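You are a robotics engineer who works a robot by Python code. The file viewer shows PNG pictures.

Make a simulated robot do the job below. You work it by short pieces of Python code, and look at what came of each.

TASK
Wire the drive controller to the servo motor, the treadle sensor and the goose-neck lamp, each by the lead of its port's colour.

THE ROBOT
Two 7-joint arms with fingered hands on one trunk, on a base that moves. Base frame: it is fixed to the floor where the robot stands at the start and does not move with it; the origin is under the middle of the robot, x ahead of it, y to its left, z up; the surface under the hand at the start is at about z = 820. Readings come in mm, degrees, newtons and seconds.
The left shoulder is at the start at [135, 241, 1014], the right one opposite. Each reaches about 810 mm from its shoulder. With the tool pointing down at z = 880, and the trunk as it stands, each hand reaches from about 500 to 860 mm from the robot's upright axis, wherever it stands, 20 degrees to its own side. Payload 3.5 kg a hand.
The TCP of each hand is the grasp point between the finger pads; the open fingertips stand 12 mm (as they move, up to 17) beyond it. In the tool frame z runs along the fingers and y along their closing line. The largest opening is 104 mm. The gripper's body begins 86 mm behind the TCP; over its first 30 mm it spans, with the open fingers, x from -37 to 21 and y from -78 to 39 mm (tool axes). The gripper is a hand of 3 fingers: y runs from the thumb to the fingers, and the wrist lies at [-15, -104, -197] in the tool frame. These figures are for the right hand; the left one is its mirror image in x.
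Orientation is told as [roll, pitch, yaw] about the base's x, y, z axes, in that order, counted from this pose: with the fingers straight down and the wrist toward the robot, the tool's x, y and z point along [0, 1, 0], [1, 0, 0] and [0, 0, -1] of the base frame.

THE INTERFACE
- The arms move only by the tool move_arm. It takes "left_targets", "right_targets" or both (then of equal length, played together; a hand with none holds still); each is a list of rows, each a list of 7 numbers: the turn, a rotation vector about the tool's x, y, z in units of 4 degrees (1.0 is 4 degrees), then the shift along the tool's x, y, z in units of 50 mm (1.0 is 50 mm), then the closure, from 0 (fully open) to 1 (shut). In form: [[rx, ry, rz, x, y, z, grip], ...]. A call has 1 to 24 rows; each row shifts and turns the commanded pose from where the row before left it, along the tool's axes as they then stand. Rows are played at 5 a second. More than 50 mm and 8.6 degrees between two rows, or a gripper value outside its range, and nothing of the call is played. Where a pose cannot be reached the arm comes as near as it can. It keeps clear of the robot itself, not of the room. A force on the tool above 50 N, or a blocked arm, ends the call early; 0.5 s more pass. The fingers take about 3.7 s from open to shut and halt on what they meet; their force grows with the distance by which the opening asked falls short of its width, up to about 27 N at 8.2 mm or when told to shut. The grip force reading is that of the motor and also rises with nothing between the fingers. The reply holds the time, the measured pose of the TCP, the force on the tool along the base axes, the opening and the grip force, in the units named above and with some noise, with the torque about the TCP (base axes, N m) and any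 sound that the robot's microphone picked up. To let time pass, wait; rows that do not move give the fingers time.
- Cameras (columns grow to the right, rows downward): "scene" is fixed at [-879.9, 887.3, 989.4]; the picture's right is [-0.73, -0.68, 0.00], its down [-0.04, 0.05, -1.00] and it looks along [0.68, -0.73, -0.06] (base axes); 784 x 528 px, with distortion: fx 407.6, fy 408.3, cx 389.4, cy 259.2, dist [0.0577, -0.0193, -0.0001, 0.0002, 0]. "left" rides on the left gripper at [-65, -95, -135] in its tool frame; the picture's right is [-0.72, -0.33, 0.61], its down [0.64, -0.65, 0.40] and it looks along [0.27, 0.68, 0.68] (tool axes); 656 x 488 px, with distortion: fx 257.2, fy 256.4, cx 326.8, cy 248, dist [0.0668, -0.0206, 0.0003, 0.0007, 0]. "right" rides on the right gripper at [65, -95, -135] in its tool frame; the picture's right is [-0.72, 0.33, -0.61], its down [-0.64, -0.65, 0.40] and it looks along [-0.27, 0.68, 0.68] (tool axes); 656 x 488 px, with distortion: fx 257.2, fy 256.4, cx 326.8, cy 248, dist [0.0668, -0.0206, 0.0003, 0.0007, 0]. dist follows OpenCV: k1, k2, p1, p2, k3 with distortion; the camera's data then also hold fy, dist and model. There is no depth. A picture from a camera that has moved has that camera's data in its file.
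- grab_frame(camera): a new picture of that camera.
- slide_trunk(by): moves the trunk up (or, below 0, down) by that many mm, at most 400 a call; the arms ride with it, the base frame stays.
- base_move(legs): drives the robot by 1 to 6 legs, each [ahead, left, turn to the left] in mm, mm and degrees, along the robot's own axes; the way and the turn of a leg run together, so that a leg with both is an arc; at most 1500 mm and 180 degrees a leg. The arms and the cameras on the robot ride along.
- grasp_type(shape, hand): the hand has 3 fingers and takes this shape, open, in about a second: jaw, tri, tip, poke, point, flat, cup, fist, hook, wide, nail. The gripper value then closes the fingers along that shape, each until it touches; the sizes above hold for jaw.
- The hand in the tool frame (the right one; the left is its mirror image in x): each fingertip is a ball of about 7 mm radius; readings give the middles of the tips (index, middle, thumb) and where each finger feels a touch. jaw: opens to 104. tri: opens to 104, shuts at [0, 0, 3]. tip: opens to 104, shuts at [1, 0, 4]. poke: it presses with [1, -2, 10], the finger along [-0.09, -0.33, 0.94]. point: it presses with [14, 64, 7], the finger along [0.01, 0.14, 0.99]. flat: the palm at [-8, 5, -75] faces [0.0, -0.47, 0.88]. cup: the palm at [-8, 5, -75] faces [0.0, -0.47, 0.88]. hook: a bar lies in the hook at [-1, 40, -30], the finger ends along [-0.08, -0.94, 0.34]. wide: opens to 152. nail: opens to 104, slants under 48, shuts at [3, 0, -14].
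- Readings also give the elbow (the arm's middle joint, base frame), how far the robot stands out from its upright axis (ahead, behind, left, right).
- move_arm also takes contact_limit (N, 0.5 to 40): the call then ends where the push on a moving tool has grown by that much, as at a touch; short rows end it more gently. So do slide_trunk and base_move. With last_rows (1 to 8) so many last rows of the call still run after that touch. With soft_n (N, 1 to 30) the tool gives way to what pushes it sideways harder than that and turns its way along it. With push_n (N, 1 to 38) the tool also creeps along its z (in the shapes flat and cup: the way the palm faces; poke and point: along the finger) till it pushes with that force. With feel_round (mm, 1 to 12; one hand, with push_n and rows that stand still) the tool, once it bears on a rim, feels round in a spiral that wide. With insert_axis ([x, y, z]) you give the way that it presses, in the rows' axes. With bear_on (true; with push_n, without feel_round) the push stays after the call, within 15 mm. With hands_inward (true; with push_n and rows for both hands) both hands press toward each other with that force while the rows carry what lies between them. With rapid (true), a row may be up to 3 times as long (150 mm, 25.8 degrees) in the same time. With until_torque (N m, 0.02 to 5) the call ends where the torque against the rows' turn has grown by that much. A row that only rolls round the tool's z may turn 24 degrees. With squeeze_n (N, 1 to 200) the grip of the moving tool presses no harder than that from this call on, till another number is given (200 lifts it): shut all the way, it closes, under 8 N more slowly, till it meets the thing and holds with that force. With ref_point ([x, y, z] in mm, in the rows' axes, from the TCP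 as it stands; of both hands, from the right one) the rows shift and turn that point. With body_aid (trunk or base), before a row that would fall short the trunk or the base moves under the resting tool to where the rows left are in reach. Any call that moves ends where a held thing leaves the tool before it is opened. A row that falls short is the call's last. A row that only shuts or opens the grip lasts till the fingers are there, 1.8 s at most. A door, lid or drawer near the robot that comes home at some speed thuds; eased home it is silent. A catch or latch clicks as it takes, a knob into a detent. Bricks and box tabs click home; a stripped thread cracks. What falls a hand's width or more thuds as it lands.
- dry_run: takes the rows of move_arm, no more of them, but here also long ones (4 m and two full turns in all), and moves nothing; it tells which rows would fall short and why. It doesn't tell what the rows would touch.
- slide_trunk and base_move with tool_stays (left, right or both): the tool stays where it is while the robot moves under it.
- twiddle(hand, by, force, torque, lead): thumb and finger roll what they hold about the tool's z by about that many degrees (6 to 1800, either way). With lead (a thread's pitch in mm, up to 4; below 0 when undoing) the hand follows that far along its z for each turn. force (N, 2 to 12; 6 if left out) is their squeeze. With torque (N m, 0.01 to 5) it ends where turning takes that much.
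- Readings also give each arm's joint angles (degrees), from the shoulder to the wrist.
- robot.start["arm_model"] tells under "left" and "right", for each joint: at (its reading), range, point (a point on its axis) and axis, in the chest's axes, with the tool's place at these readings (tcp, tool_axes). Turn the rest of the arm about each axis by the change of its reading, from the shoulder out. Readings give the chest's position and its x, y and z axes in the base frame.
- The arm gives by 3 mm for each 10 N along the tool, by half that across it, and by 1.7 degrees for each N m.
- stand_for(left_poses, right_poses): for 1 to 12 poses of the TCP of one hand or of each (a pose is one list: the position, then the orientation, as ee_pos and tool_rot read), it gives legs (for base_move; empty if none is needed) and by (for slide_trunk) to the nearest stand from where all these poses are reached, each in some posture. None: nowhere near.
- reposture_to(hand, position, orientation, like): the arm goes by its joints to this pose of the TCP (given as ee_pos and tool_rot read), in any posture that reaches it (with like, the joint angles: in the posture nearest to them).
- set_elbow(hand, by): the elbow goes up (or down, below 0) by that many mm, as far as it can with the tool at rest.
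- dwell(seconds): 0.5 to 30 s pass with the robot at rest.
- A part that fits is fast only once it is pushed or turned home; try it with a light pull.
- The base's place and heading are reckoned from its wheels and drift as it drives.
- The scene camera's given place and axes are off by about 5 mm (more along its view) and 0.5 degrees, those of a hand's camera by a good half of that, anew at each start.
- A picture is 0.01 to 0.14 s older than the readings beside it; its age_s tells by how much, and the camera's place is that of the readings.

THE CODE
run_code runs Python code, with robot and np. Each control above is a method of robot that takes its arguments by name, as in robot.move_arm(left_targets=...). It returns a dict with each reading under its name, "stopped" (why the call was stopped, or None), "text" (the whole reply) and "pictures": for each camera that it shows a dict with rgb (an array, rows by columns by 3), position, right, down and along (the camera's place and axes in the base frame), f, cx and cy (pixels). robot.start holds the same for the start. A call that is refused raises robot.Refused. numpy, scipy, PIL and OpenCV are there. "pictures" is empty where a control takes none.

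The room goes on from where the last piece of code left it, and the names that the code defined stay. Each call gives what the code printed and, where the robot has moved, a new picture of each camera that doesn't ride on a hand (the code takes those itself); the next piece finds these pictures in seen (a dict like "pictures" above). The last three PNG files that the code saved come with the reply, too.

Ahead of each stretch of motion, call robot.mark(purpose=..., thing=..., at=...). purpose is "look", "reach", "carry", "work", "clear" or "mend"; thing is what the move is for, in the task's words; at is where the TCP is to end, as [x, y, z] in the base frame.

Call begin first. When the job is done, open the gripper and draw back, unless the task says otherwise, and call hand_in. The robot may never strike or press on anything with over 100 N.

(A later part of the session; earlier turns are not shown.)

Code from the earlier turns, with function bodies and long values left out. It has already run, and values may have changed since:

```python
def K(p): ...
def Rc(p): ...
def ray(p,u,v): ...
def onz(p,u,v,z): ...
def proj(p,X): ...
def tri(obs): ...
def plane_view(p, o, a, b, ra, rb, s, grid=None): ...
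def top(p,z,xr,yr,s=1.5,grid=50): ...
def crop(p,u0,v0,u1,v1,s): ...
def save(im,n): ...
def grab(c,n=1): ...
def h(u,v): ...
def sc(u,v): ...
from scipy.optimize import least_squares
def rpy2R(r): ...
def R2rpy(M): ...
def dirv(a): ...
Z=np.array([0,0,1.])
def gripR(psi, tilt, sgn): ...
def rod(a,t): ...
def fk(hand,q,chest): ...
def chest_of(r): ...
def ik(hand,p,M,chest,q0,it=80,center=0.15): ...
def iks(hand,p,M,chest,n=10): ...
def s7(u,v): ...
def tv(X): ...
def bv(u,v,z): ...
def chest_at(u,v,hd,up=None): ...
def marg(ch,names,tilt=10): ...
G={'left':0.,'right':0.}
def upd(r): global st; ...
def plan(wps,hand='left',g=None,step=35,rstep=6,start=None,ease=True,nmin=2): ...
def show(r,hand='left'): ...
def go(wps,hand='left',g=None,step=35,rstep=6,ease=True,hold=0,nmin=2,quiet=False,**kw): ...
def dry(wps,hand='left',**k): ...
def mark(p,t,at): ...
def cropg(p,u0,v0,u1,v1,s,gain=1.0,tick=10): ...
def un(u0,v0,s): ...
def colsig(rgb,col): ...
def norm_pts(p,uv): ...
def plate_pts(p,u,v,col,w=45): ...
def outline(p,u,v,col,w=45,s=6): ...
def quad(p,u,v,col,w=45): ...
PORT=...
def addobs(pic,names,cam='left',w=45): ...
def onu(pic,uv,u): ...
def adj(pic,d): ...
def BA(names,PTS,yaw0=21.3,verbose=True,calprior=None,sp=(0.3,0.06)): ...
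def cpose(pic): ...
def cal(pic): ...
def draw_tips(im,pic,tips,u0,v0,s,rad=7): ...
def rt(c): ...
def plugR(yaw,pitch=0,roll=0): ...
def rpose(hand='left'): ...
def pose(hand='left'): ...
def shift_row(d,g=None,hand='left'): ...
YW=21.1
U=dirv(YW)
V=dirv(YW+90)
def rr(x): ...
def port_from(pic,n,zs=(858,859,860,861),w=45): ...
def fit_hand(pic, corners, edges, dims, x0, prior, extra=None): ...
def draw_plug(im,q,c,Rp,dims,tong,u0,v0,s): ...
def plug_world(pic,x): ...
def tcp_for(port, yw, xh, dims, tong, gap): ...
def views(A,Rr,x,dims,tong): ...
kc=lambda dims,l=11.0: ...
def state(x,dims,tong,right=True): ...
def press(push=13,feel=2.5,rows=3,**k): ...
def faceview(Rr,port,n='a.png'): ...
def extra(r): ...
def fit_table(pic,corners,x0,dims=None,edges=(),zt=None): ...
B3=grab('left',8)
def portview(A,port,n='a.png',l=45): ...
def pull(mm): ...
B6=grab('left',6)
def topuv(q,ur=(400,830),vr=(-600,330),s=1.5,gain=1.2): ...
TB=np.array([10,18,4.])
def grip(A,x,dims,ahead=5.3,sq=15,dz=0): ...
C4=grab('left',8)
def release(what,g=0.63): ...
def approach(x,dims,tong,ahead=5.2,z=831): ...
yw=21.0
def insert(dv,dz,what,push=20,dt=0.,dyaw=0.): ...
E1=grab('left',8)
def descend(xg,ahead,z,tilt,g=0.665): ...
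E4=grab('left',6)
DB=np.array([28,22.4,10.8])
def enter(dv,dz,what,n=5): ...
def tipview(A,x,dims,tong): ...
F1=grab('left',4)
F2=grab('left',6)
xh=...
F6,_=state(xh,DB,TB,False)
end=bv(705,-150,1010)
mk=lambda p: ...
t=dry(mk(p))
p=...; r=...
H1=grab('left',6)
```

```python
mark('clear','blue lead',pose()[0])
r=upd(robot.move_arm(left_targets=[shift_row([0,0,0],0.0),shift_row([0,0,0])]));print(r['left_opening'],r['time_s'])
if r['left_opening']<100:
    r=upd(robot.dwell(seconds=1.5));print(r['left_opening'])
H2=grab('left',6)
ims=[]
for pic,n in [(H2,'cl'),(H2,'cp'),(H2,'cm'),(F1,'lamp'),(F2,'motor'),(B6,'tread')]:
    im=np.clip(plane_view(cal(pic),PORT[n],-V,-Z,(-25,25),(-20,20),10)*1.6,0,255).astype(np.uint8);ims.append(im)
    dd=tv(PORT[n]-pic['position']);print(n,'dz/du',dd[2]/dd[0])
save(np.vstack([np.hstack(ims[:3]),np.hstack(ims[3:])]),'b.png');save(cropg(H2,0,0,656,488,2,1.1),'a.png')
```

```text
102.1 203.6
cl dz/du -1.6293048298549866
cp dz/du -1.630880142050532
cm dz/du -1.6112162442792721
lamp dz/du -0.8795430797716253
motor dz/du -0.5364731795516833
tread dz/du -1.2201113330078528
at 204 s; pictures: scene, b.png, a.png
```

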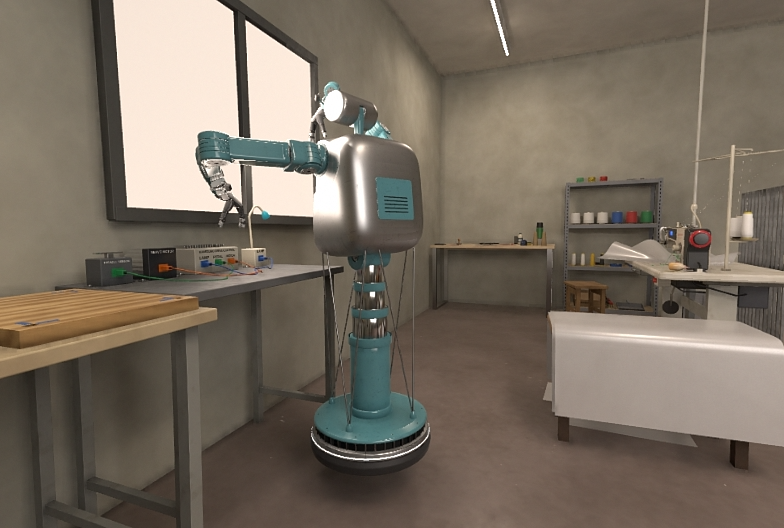

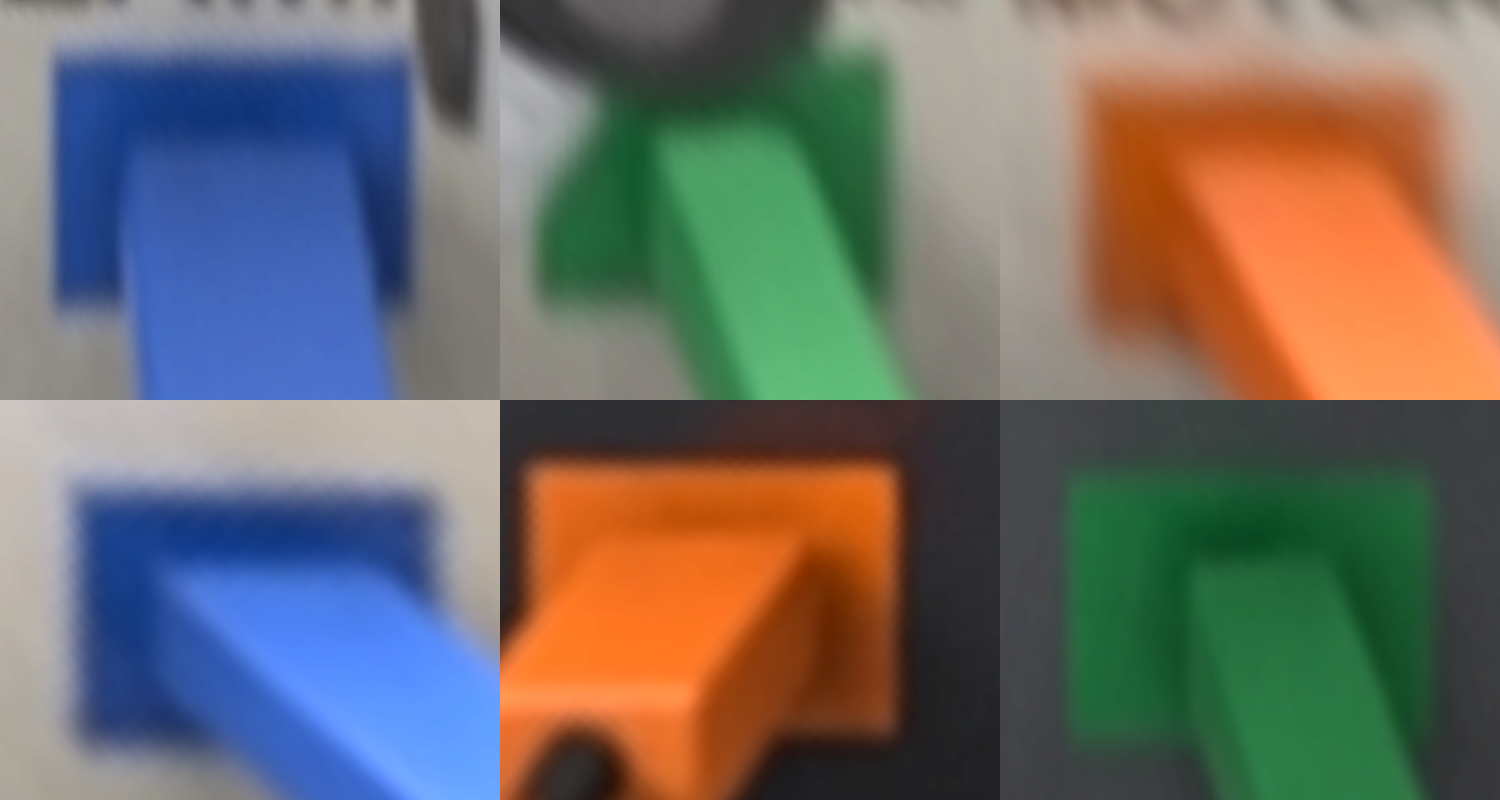

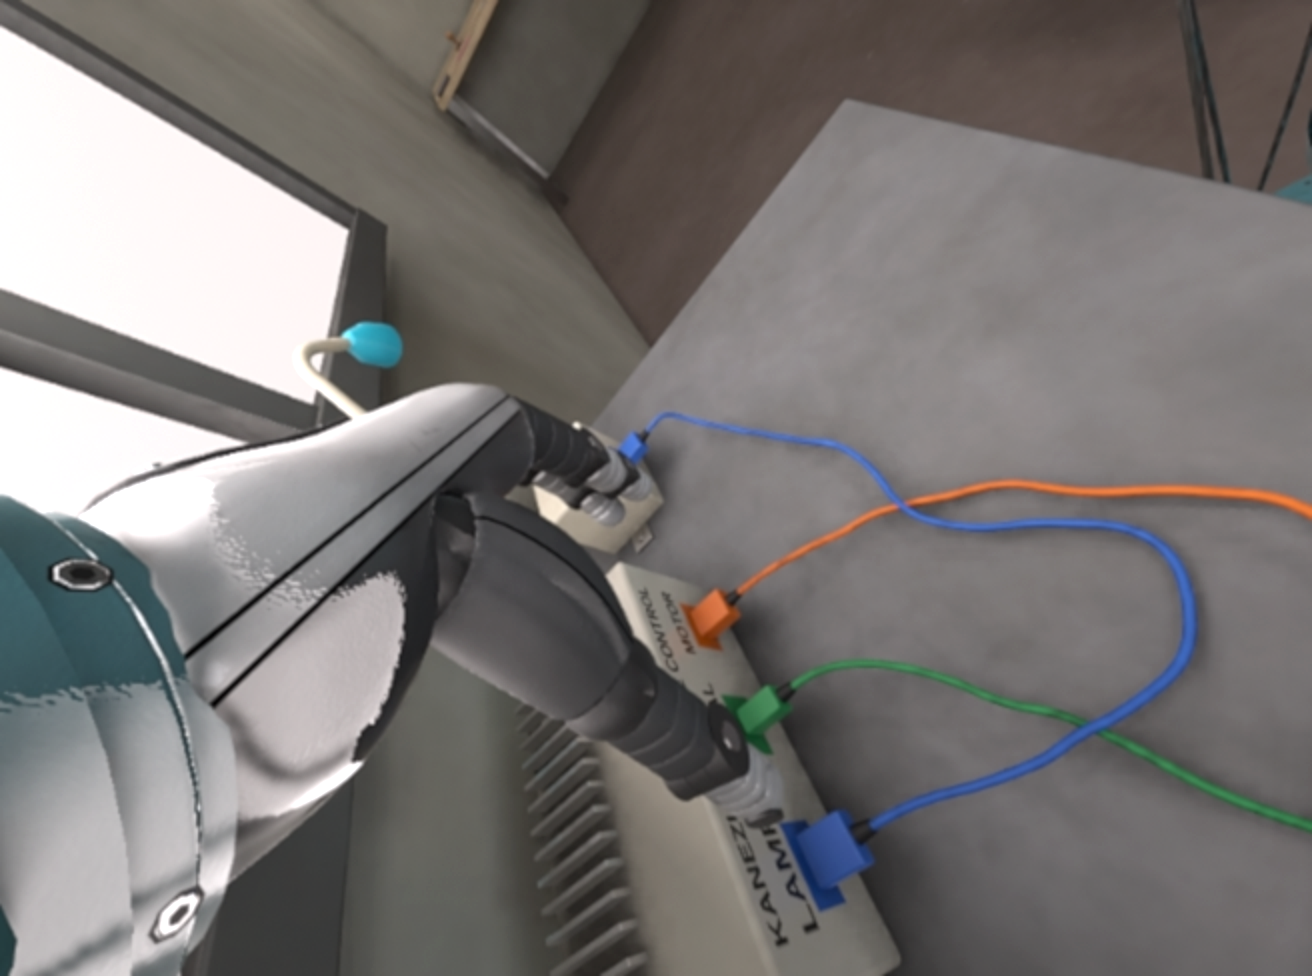

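```python
a=cropg(B6,328,375,392,440,12,1.6);b=cropg(H1,352,325,416,390,12,1.3)
save(np.hstack([a,b]),'a.png')
save(np.hstack([cropg(E1,250,155,300,205,14,2),cropg(F2,245,145,295,195,14,2)]),'b.png')
```

```text
at 204 s; pictures: a.png, b.png
```

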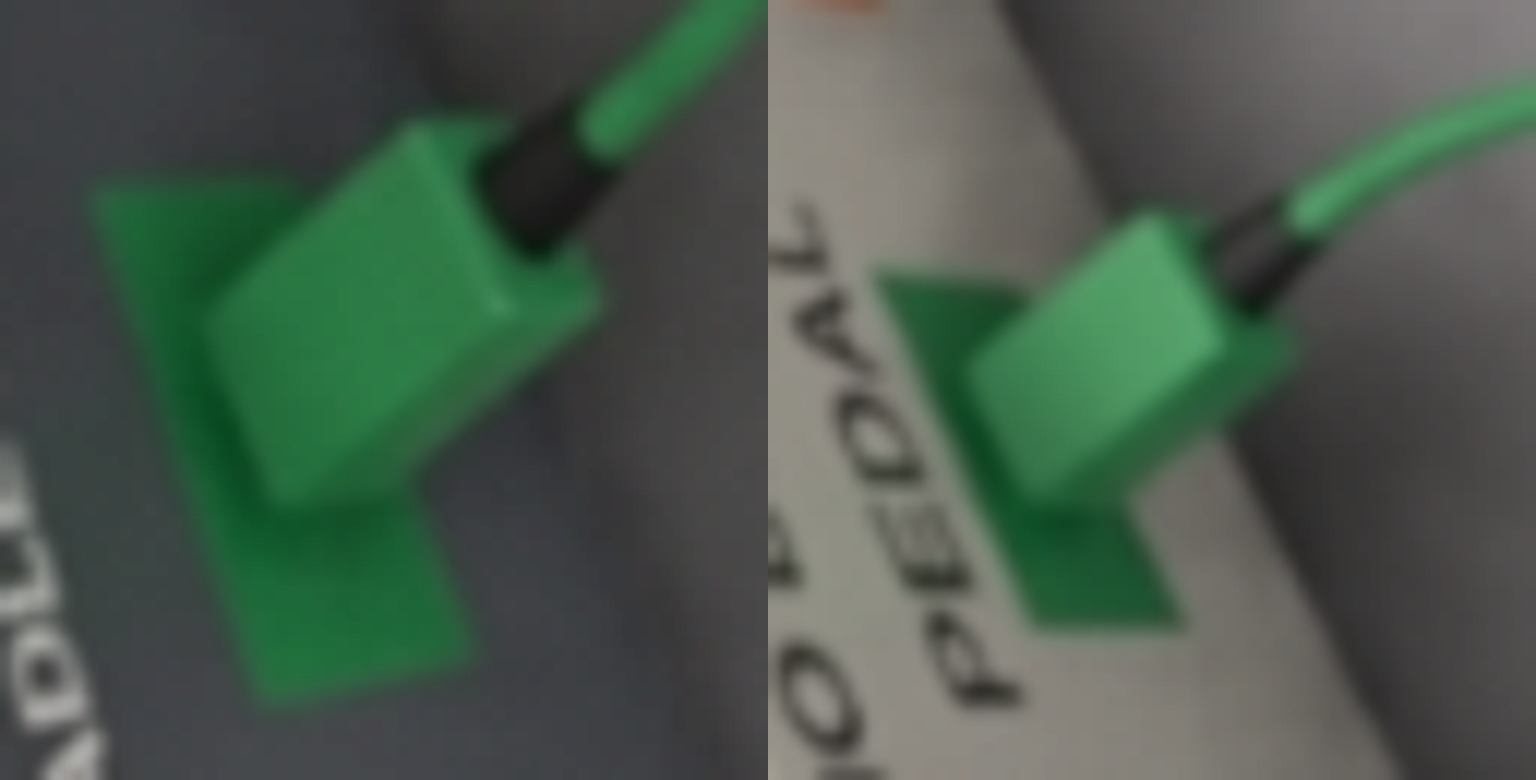

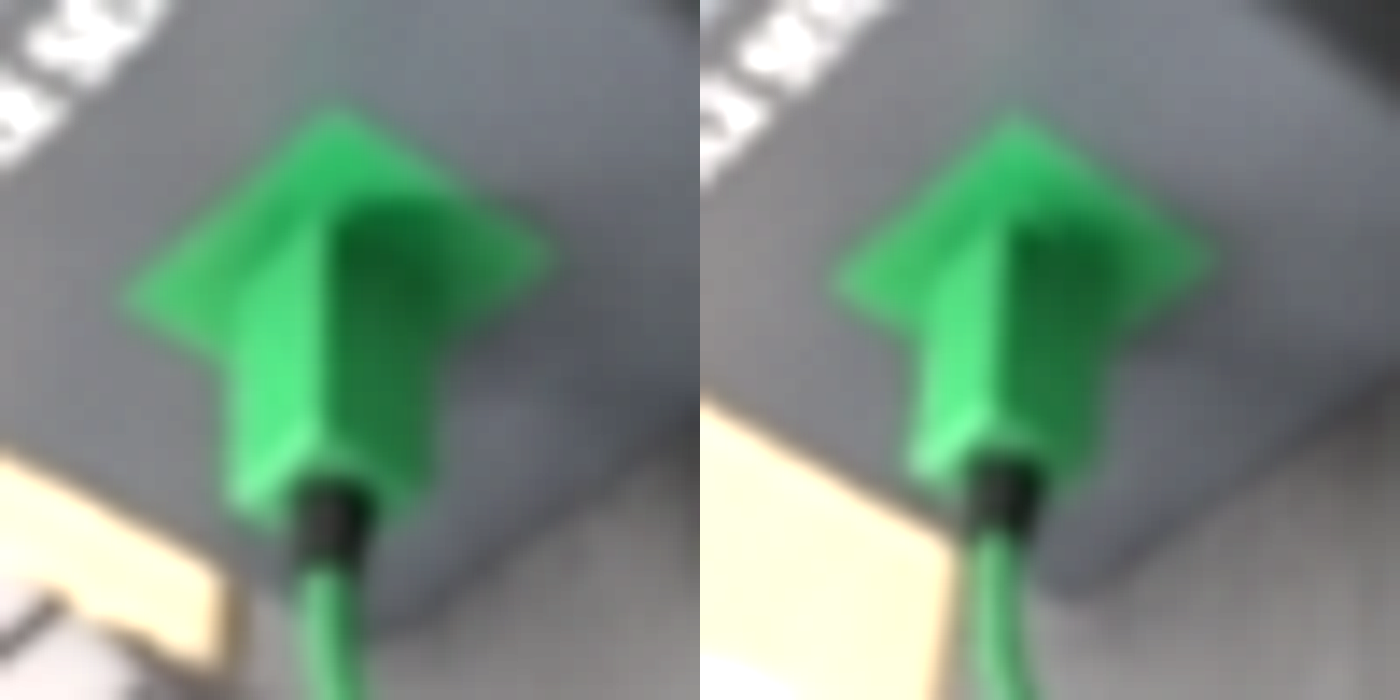

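```python
def gapfit(pic,f,plate,cs,n):
    q=cal(pic);D=np.array([28,14,12.8])
    def rr(x):
        o=bv(x[0],x[1],858.2);r=[]
        for (a,b),uv in plate.items(): r.append(proj(q,o+a*18*V+b*13*Z)-f(*uv))
        Rp=plugR(YW+x[3],x[4])
        for k,uv in cs.items():
            k=kc(D) if k=='c' else k
            r.append(proj(q,o+Rp@(np.array(k)*D/2-[14+x[2],0,0]))-f(*uv))
        return np.r_[np.concatenate(r),x[3:]*0.2]
    s=least_squares(rr,[*tv(PORT[n])[:2],0,0,0]);print(n,'gap,yaw,pitch',s.x[2:],np.std(s.fun))
gapfit(B6,un(328,375,12),{(-1,1):(85,185),(1,1):(260,715),(1,-1):(480,660)},{(-1,-1,1):(408,120),(-1,1,1):(500,312),(-1,1,-1):(612,300),(1,-1,1):(198,325),(1,1,1):(282,520),'c':(608,132)},'tread')
gapfit(H1,un(352-64,325,12),{(-1,1):(868,268),(1,1):(1035,632),(1,-1):(1190,635)},{(-1,-1,1):(1150,203),(-1,1,1):(1228,342),(-1,1,-1):(1305,350),(1,-1,1):(960,375),(1,1,1):(1035,512),'c':(1308,215)},'cp')
```

```text
tread gap,yaw,pitch [ 1.77  3.88 -1.83] 0.40880831600262857
cp gap,yaw,pitch [ 1.08  1.82 -0.58] 0.2207755650338006
at 204 s; pictures: none, as the robot has not moved
```

```python
def gapfit2(vs,n,D,free=0.3):
    def rr(x):
        r=[x[3:5]/free*0.3];Rp=plugR(YW+x[1],x[2])
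        for i,(pic,f,plate,cs) in enumerate(vs):
            q=cal(pic);o=bv(x[5+2*i],x[6+2*i],858.2)
            for (a,b),uv in plate.items(): r.append(proj(q,o+a*18*V+b*13*Z)-f(*uv))
            for k,uv in cs.items():
                k=kc(D) if k=='c' else k
                r.append(proj(q,o+x[3]*V+x[4]*Z+Rp@(np.array(k)*D/2-[D[0]/2+x[0],0,0]))-f(*uv))
        return np.concatenate(r)
    s=least_squares(rr,[0,0,0,0,0]+list(tv(PORT[n])[:2])*len(vs));print(n,'gap,yaw,pitch,dv,dz',s.x[:5],np.std(s.fun),np.sqrt(np.diag(np.linalg.inv(s.jac.T@s.jac)))[:5]*.35)
vs=[(B6,un(328,375,12),{(-1,1):(85,185),(1,1):(260,715),(1,-1):(480,660)},{(-1,-1,1):(408,120),(-1,1,1):(500,312),(-1,1,-1):(612,300),(1,-1,1):(198,325),(1,1,1):(282,520),'c':(608,132)}),
(E1,un(250,155,14),{(-1,1):(340,100),(1,1):(115,303),(-1,-1):(565,252)},{(-1,-1,1):(322,430),(-1,1,1):(222,505),(-1,-1,-1):(438,495),(1,-1,1):(328,205),'c':(333,568)}),
(F2,un(245-50,145,14),{(-1,1):(1018,110),(1,1):(825,287),(-1,-1):(1222,258)},{(-1,-1,1):(997,408),(-1,1,1):(903,470),(-1,-1,-1):(1098,470),(1,-1,1):(1008,218),'c':(1003,533)})]
gapfit2(vs,'tread',np.array([28,14,12.8]))
ims=[]
for pic in [B3,C4,E4,F1]:
    u0,v0=(proj(cal(pic),PORT['cp']-15*U)-25).astype(int);print(u0,v0);ims.append(cropg(pic,u0,v0,u0+50,v0+50,12,1.3))
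save(np.vstack([np.hstack(ims[:2]),np.hstack(ims[2:])]),'a.png')
ims=[]
for pic in [F1,E1]:
    u0,v0=(proj(cal(pic),PORT['motor']-15*U)-32).astype(int);print(u0,v0);ims.append(cropg(pic,u0,v0,u0+64,v0+64,12,1.5))
save(np.hstack(ims),'b.png')
```

```text
tread gap,yaw,pitch,dv,dz [ 1.09  4.84 -0.27  0.08 -0.18] 0.462369680395445 [0.25 0.35 0.49 0.19 0.24]
234 143
253 185
320 358
314 230
233 404
341 67
at 204 s; pictures: a.png, b.png
```

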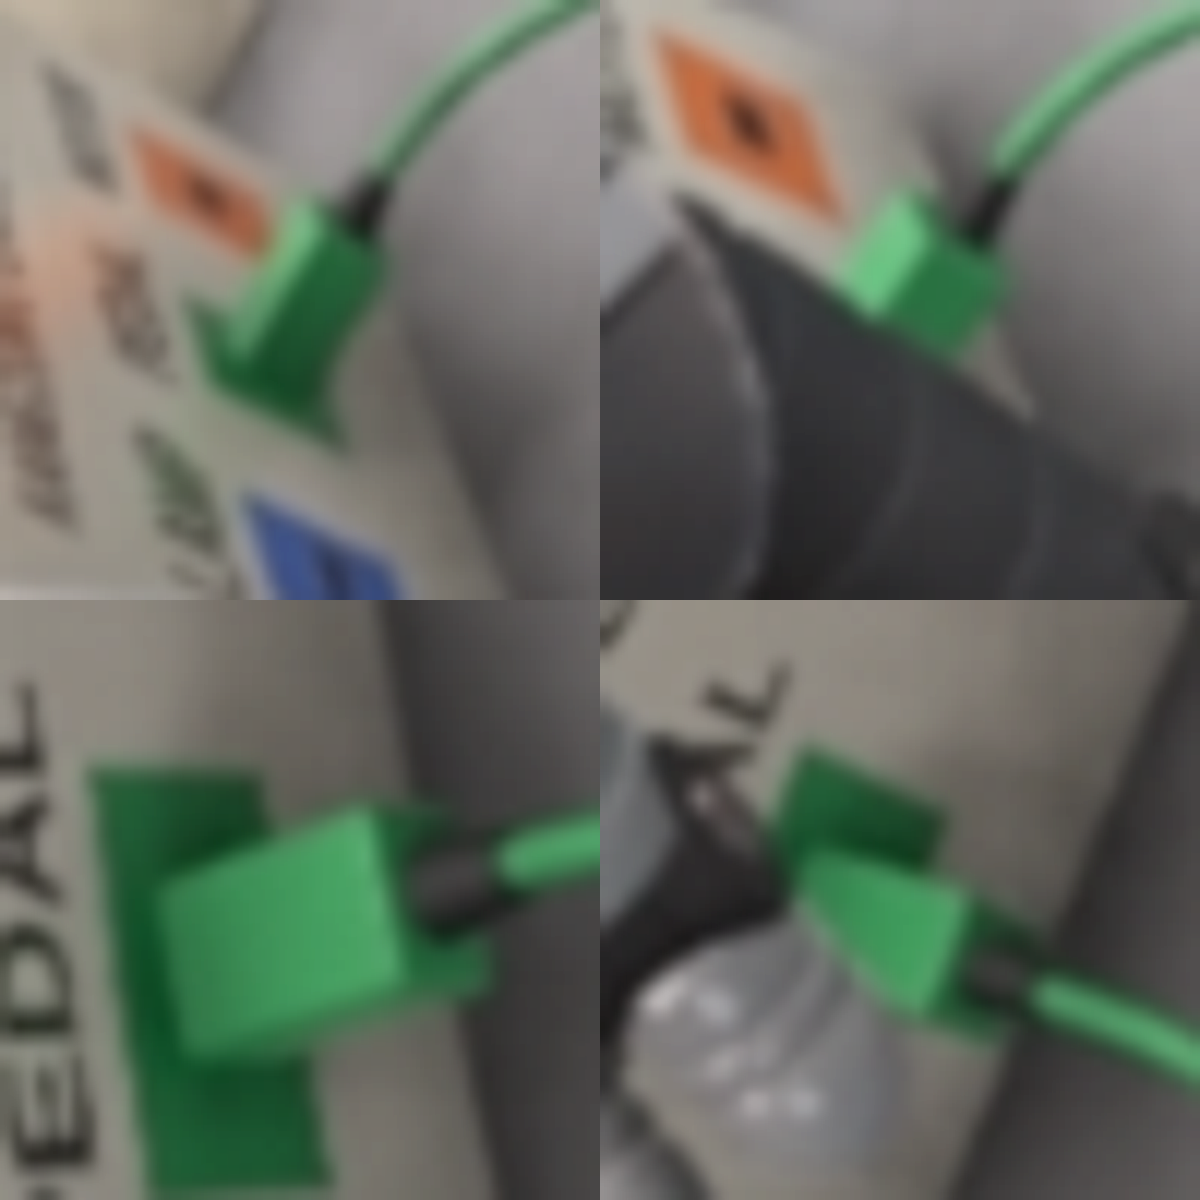

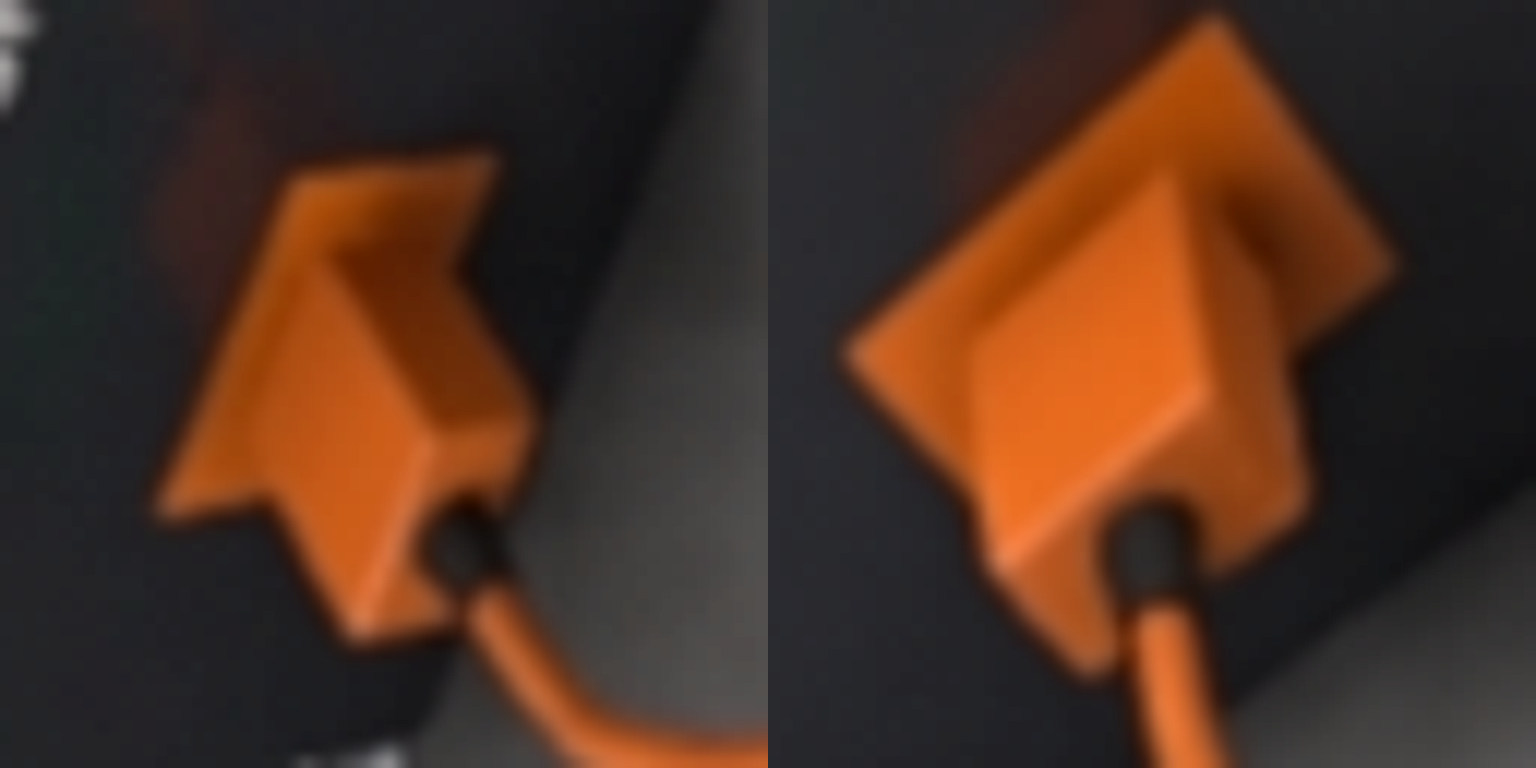

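```python
gapfit2([(H1,un(352-64,325,12),{(-1,1):(868,268),(1,1):(1035,632),(1,-1):(1190,635)},{(-1,-1,1):(1150,203),(-1,1,1):(1228,342),(-1,1,-1):(1305,350),(1,-1,1):(960,375),(1,1,1):(1035,512),'c':(1308,215)}),
(E4,un(320,358-50,12),{(-1,1):(85,768),(1,1):(150,1195),(1,-1):(335,1190),(-1,-1):(263,768)},{(-1,-1,1):(367,800),(-1,1,1):(402,982),(-1,1,-1):(495,990),(1,-1,1):(155,890),(1,1,1):(185,1062),'c':(508,862)})],'cp',np.array([28,14,12.8]))
gapfit2([(F1,un(233,404,12),{(-1,1):(285,170),(1,1):(150,525),(-1,-1):(505,150)},{(-1,-1,1):(432,435),(-1,1,1):(350,650),(-1,-1,-1):(542,418),(1,-1,1):(318,252),'c':(490,603)}),
(E1,un(341-64,67,12),{(-1,1):(1215,8),(1,1):(838,355),(-1,-1):(1405,268)},{(-1,-1,1):(1208,392),(-1,1,1):(990,565),(-1,-1,-1):(1316,510),(-1,1,-1):(1090,688),(1,-1,1):(1172,168),(1,1,1):(968,342),'c':(1163,613)})],'motor',np.array([28,20.2,12.8]))
```

```text
cp gap,yaw,pitch,dv,dz [ 1.42  1.21 -2.23  0.25  0.17] 0.31945420960497706 [0.43 0.4  0.84 0.2  0.32]
motor gap,yaw,pitch,dv,dz [ 0.62  1.84 -0.5   0.3  -0.06] 0.6085142889737541 [0.49 0.38 0.52 0.23 0.27]
at 204 s; pictures: none, as the robot has not moved
```

Request:
hand_in()

```text
Handed in.
```

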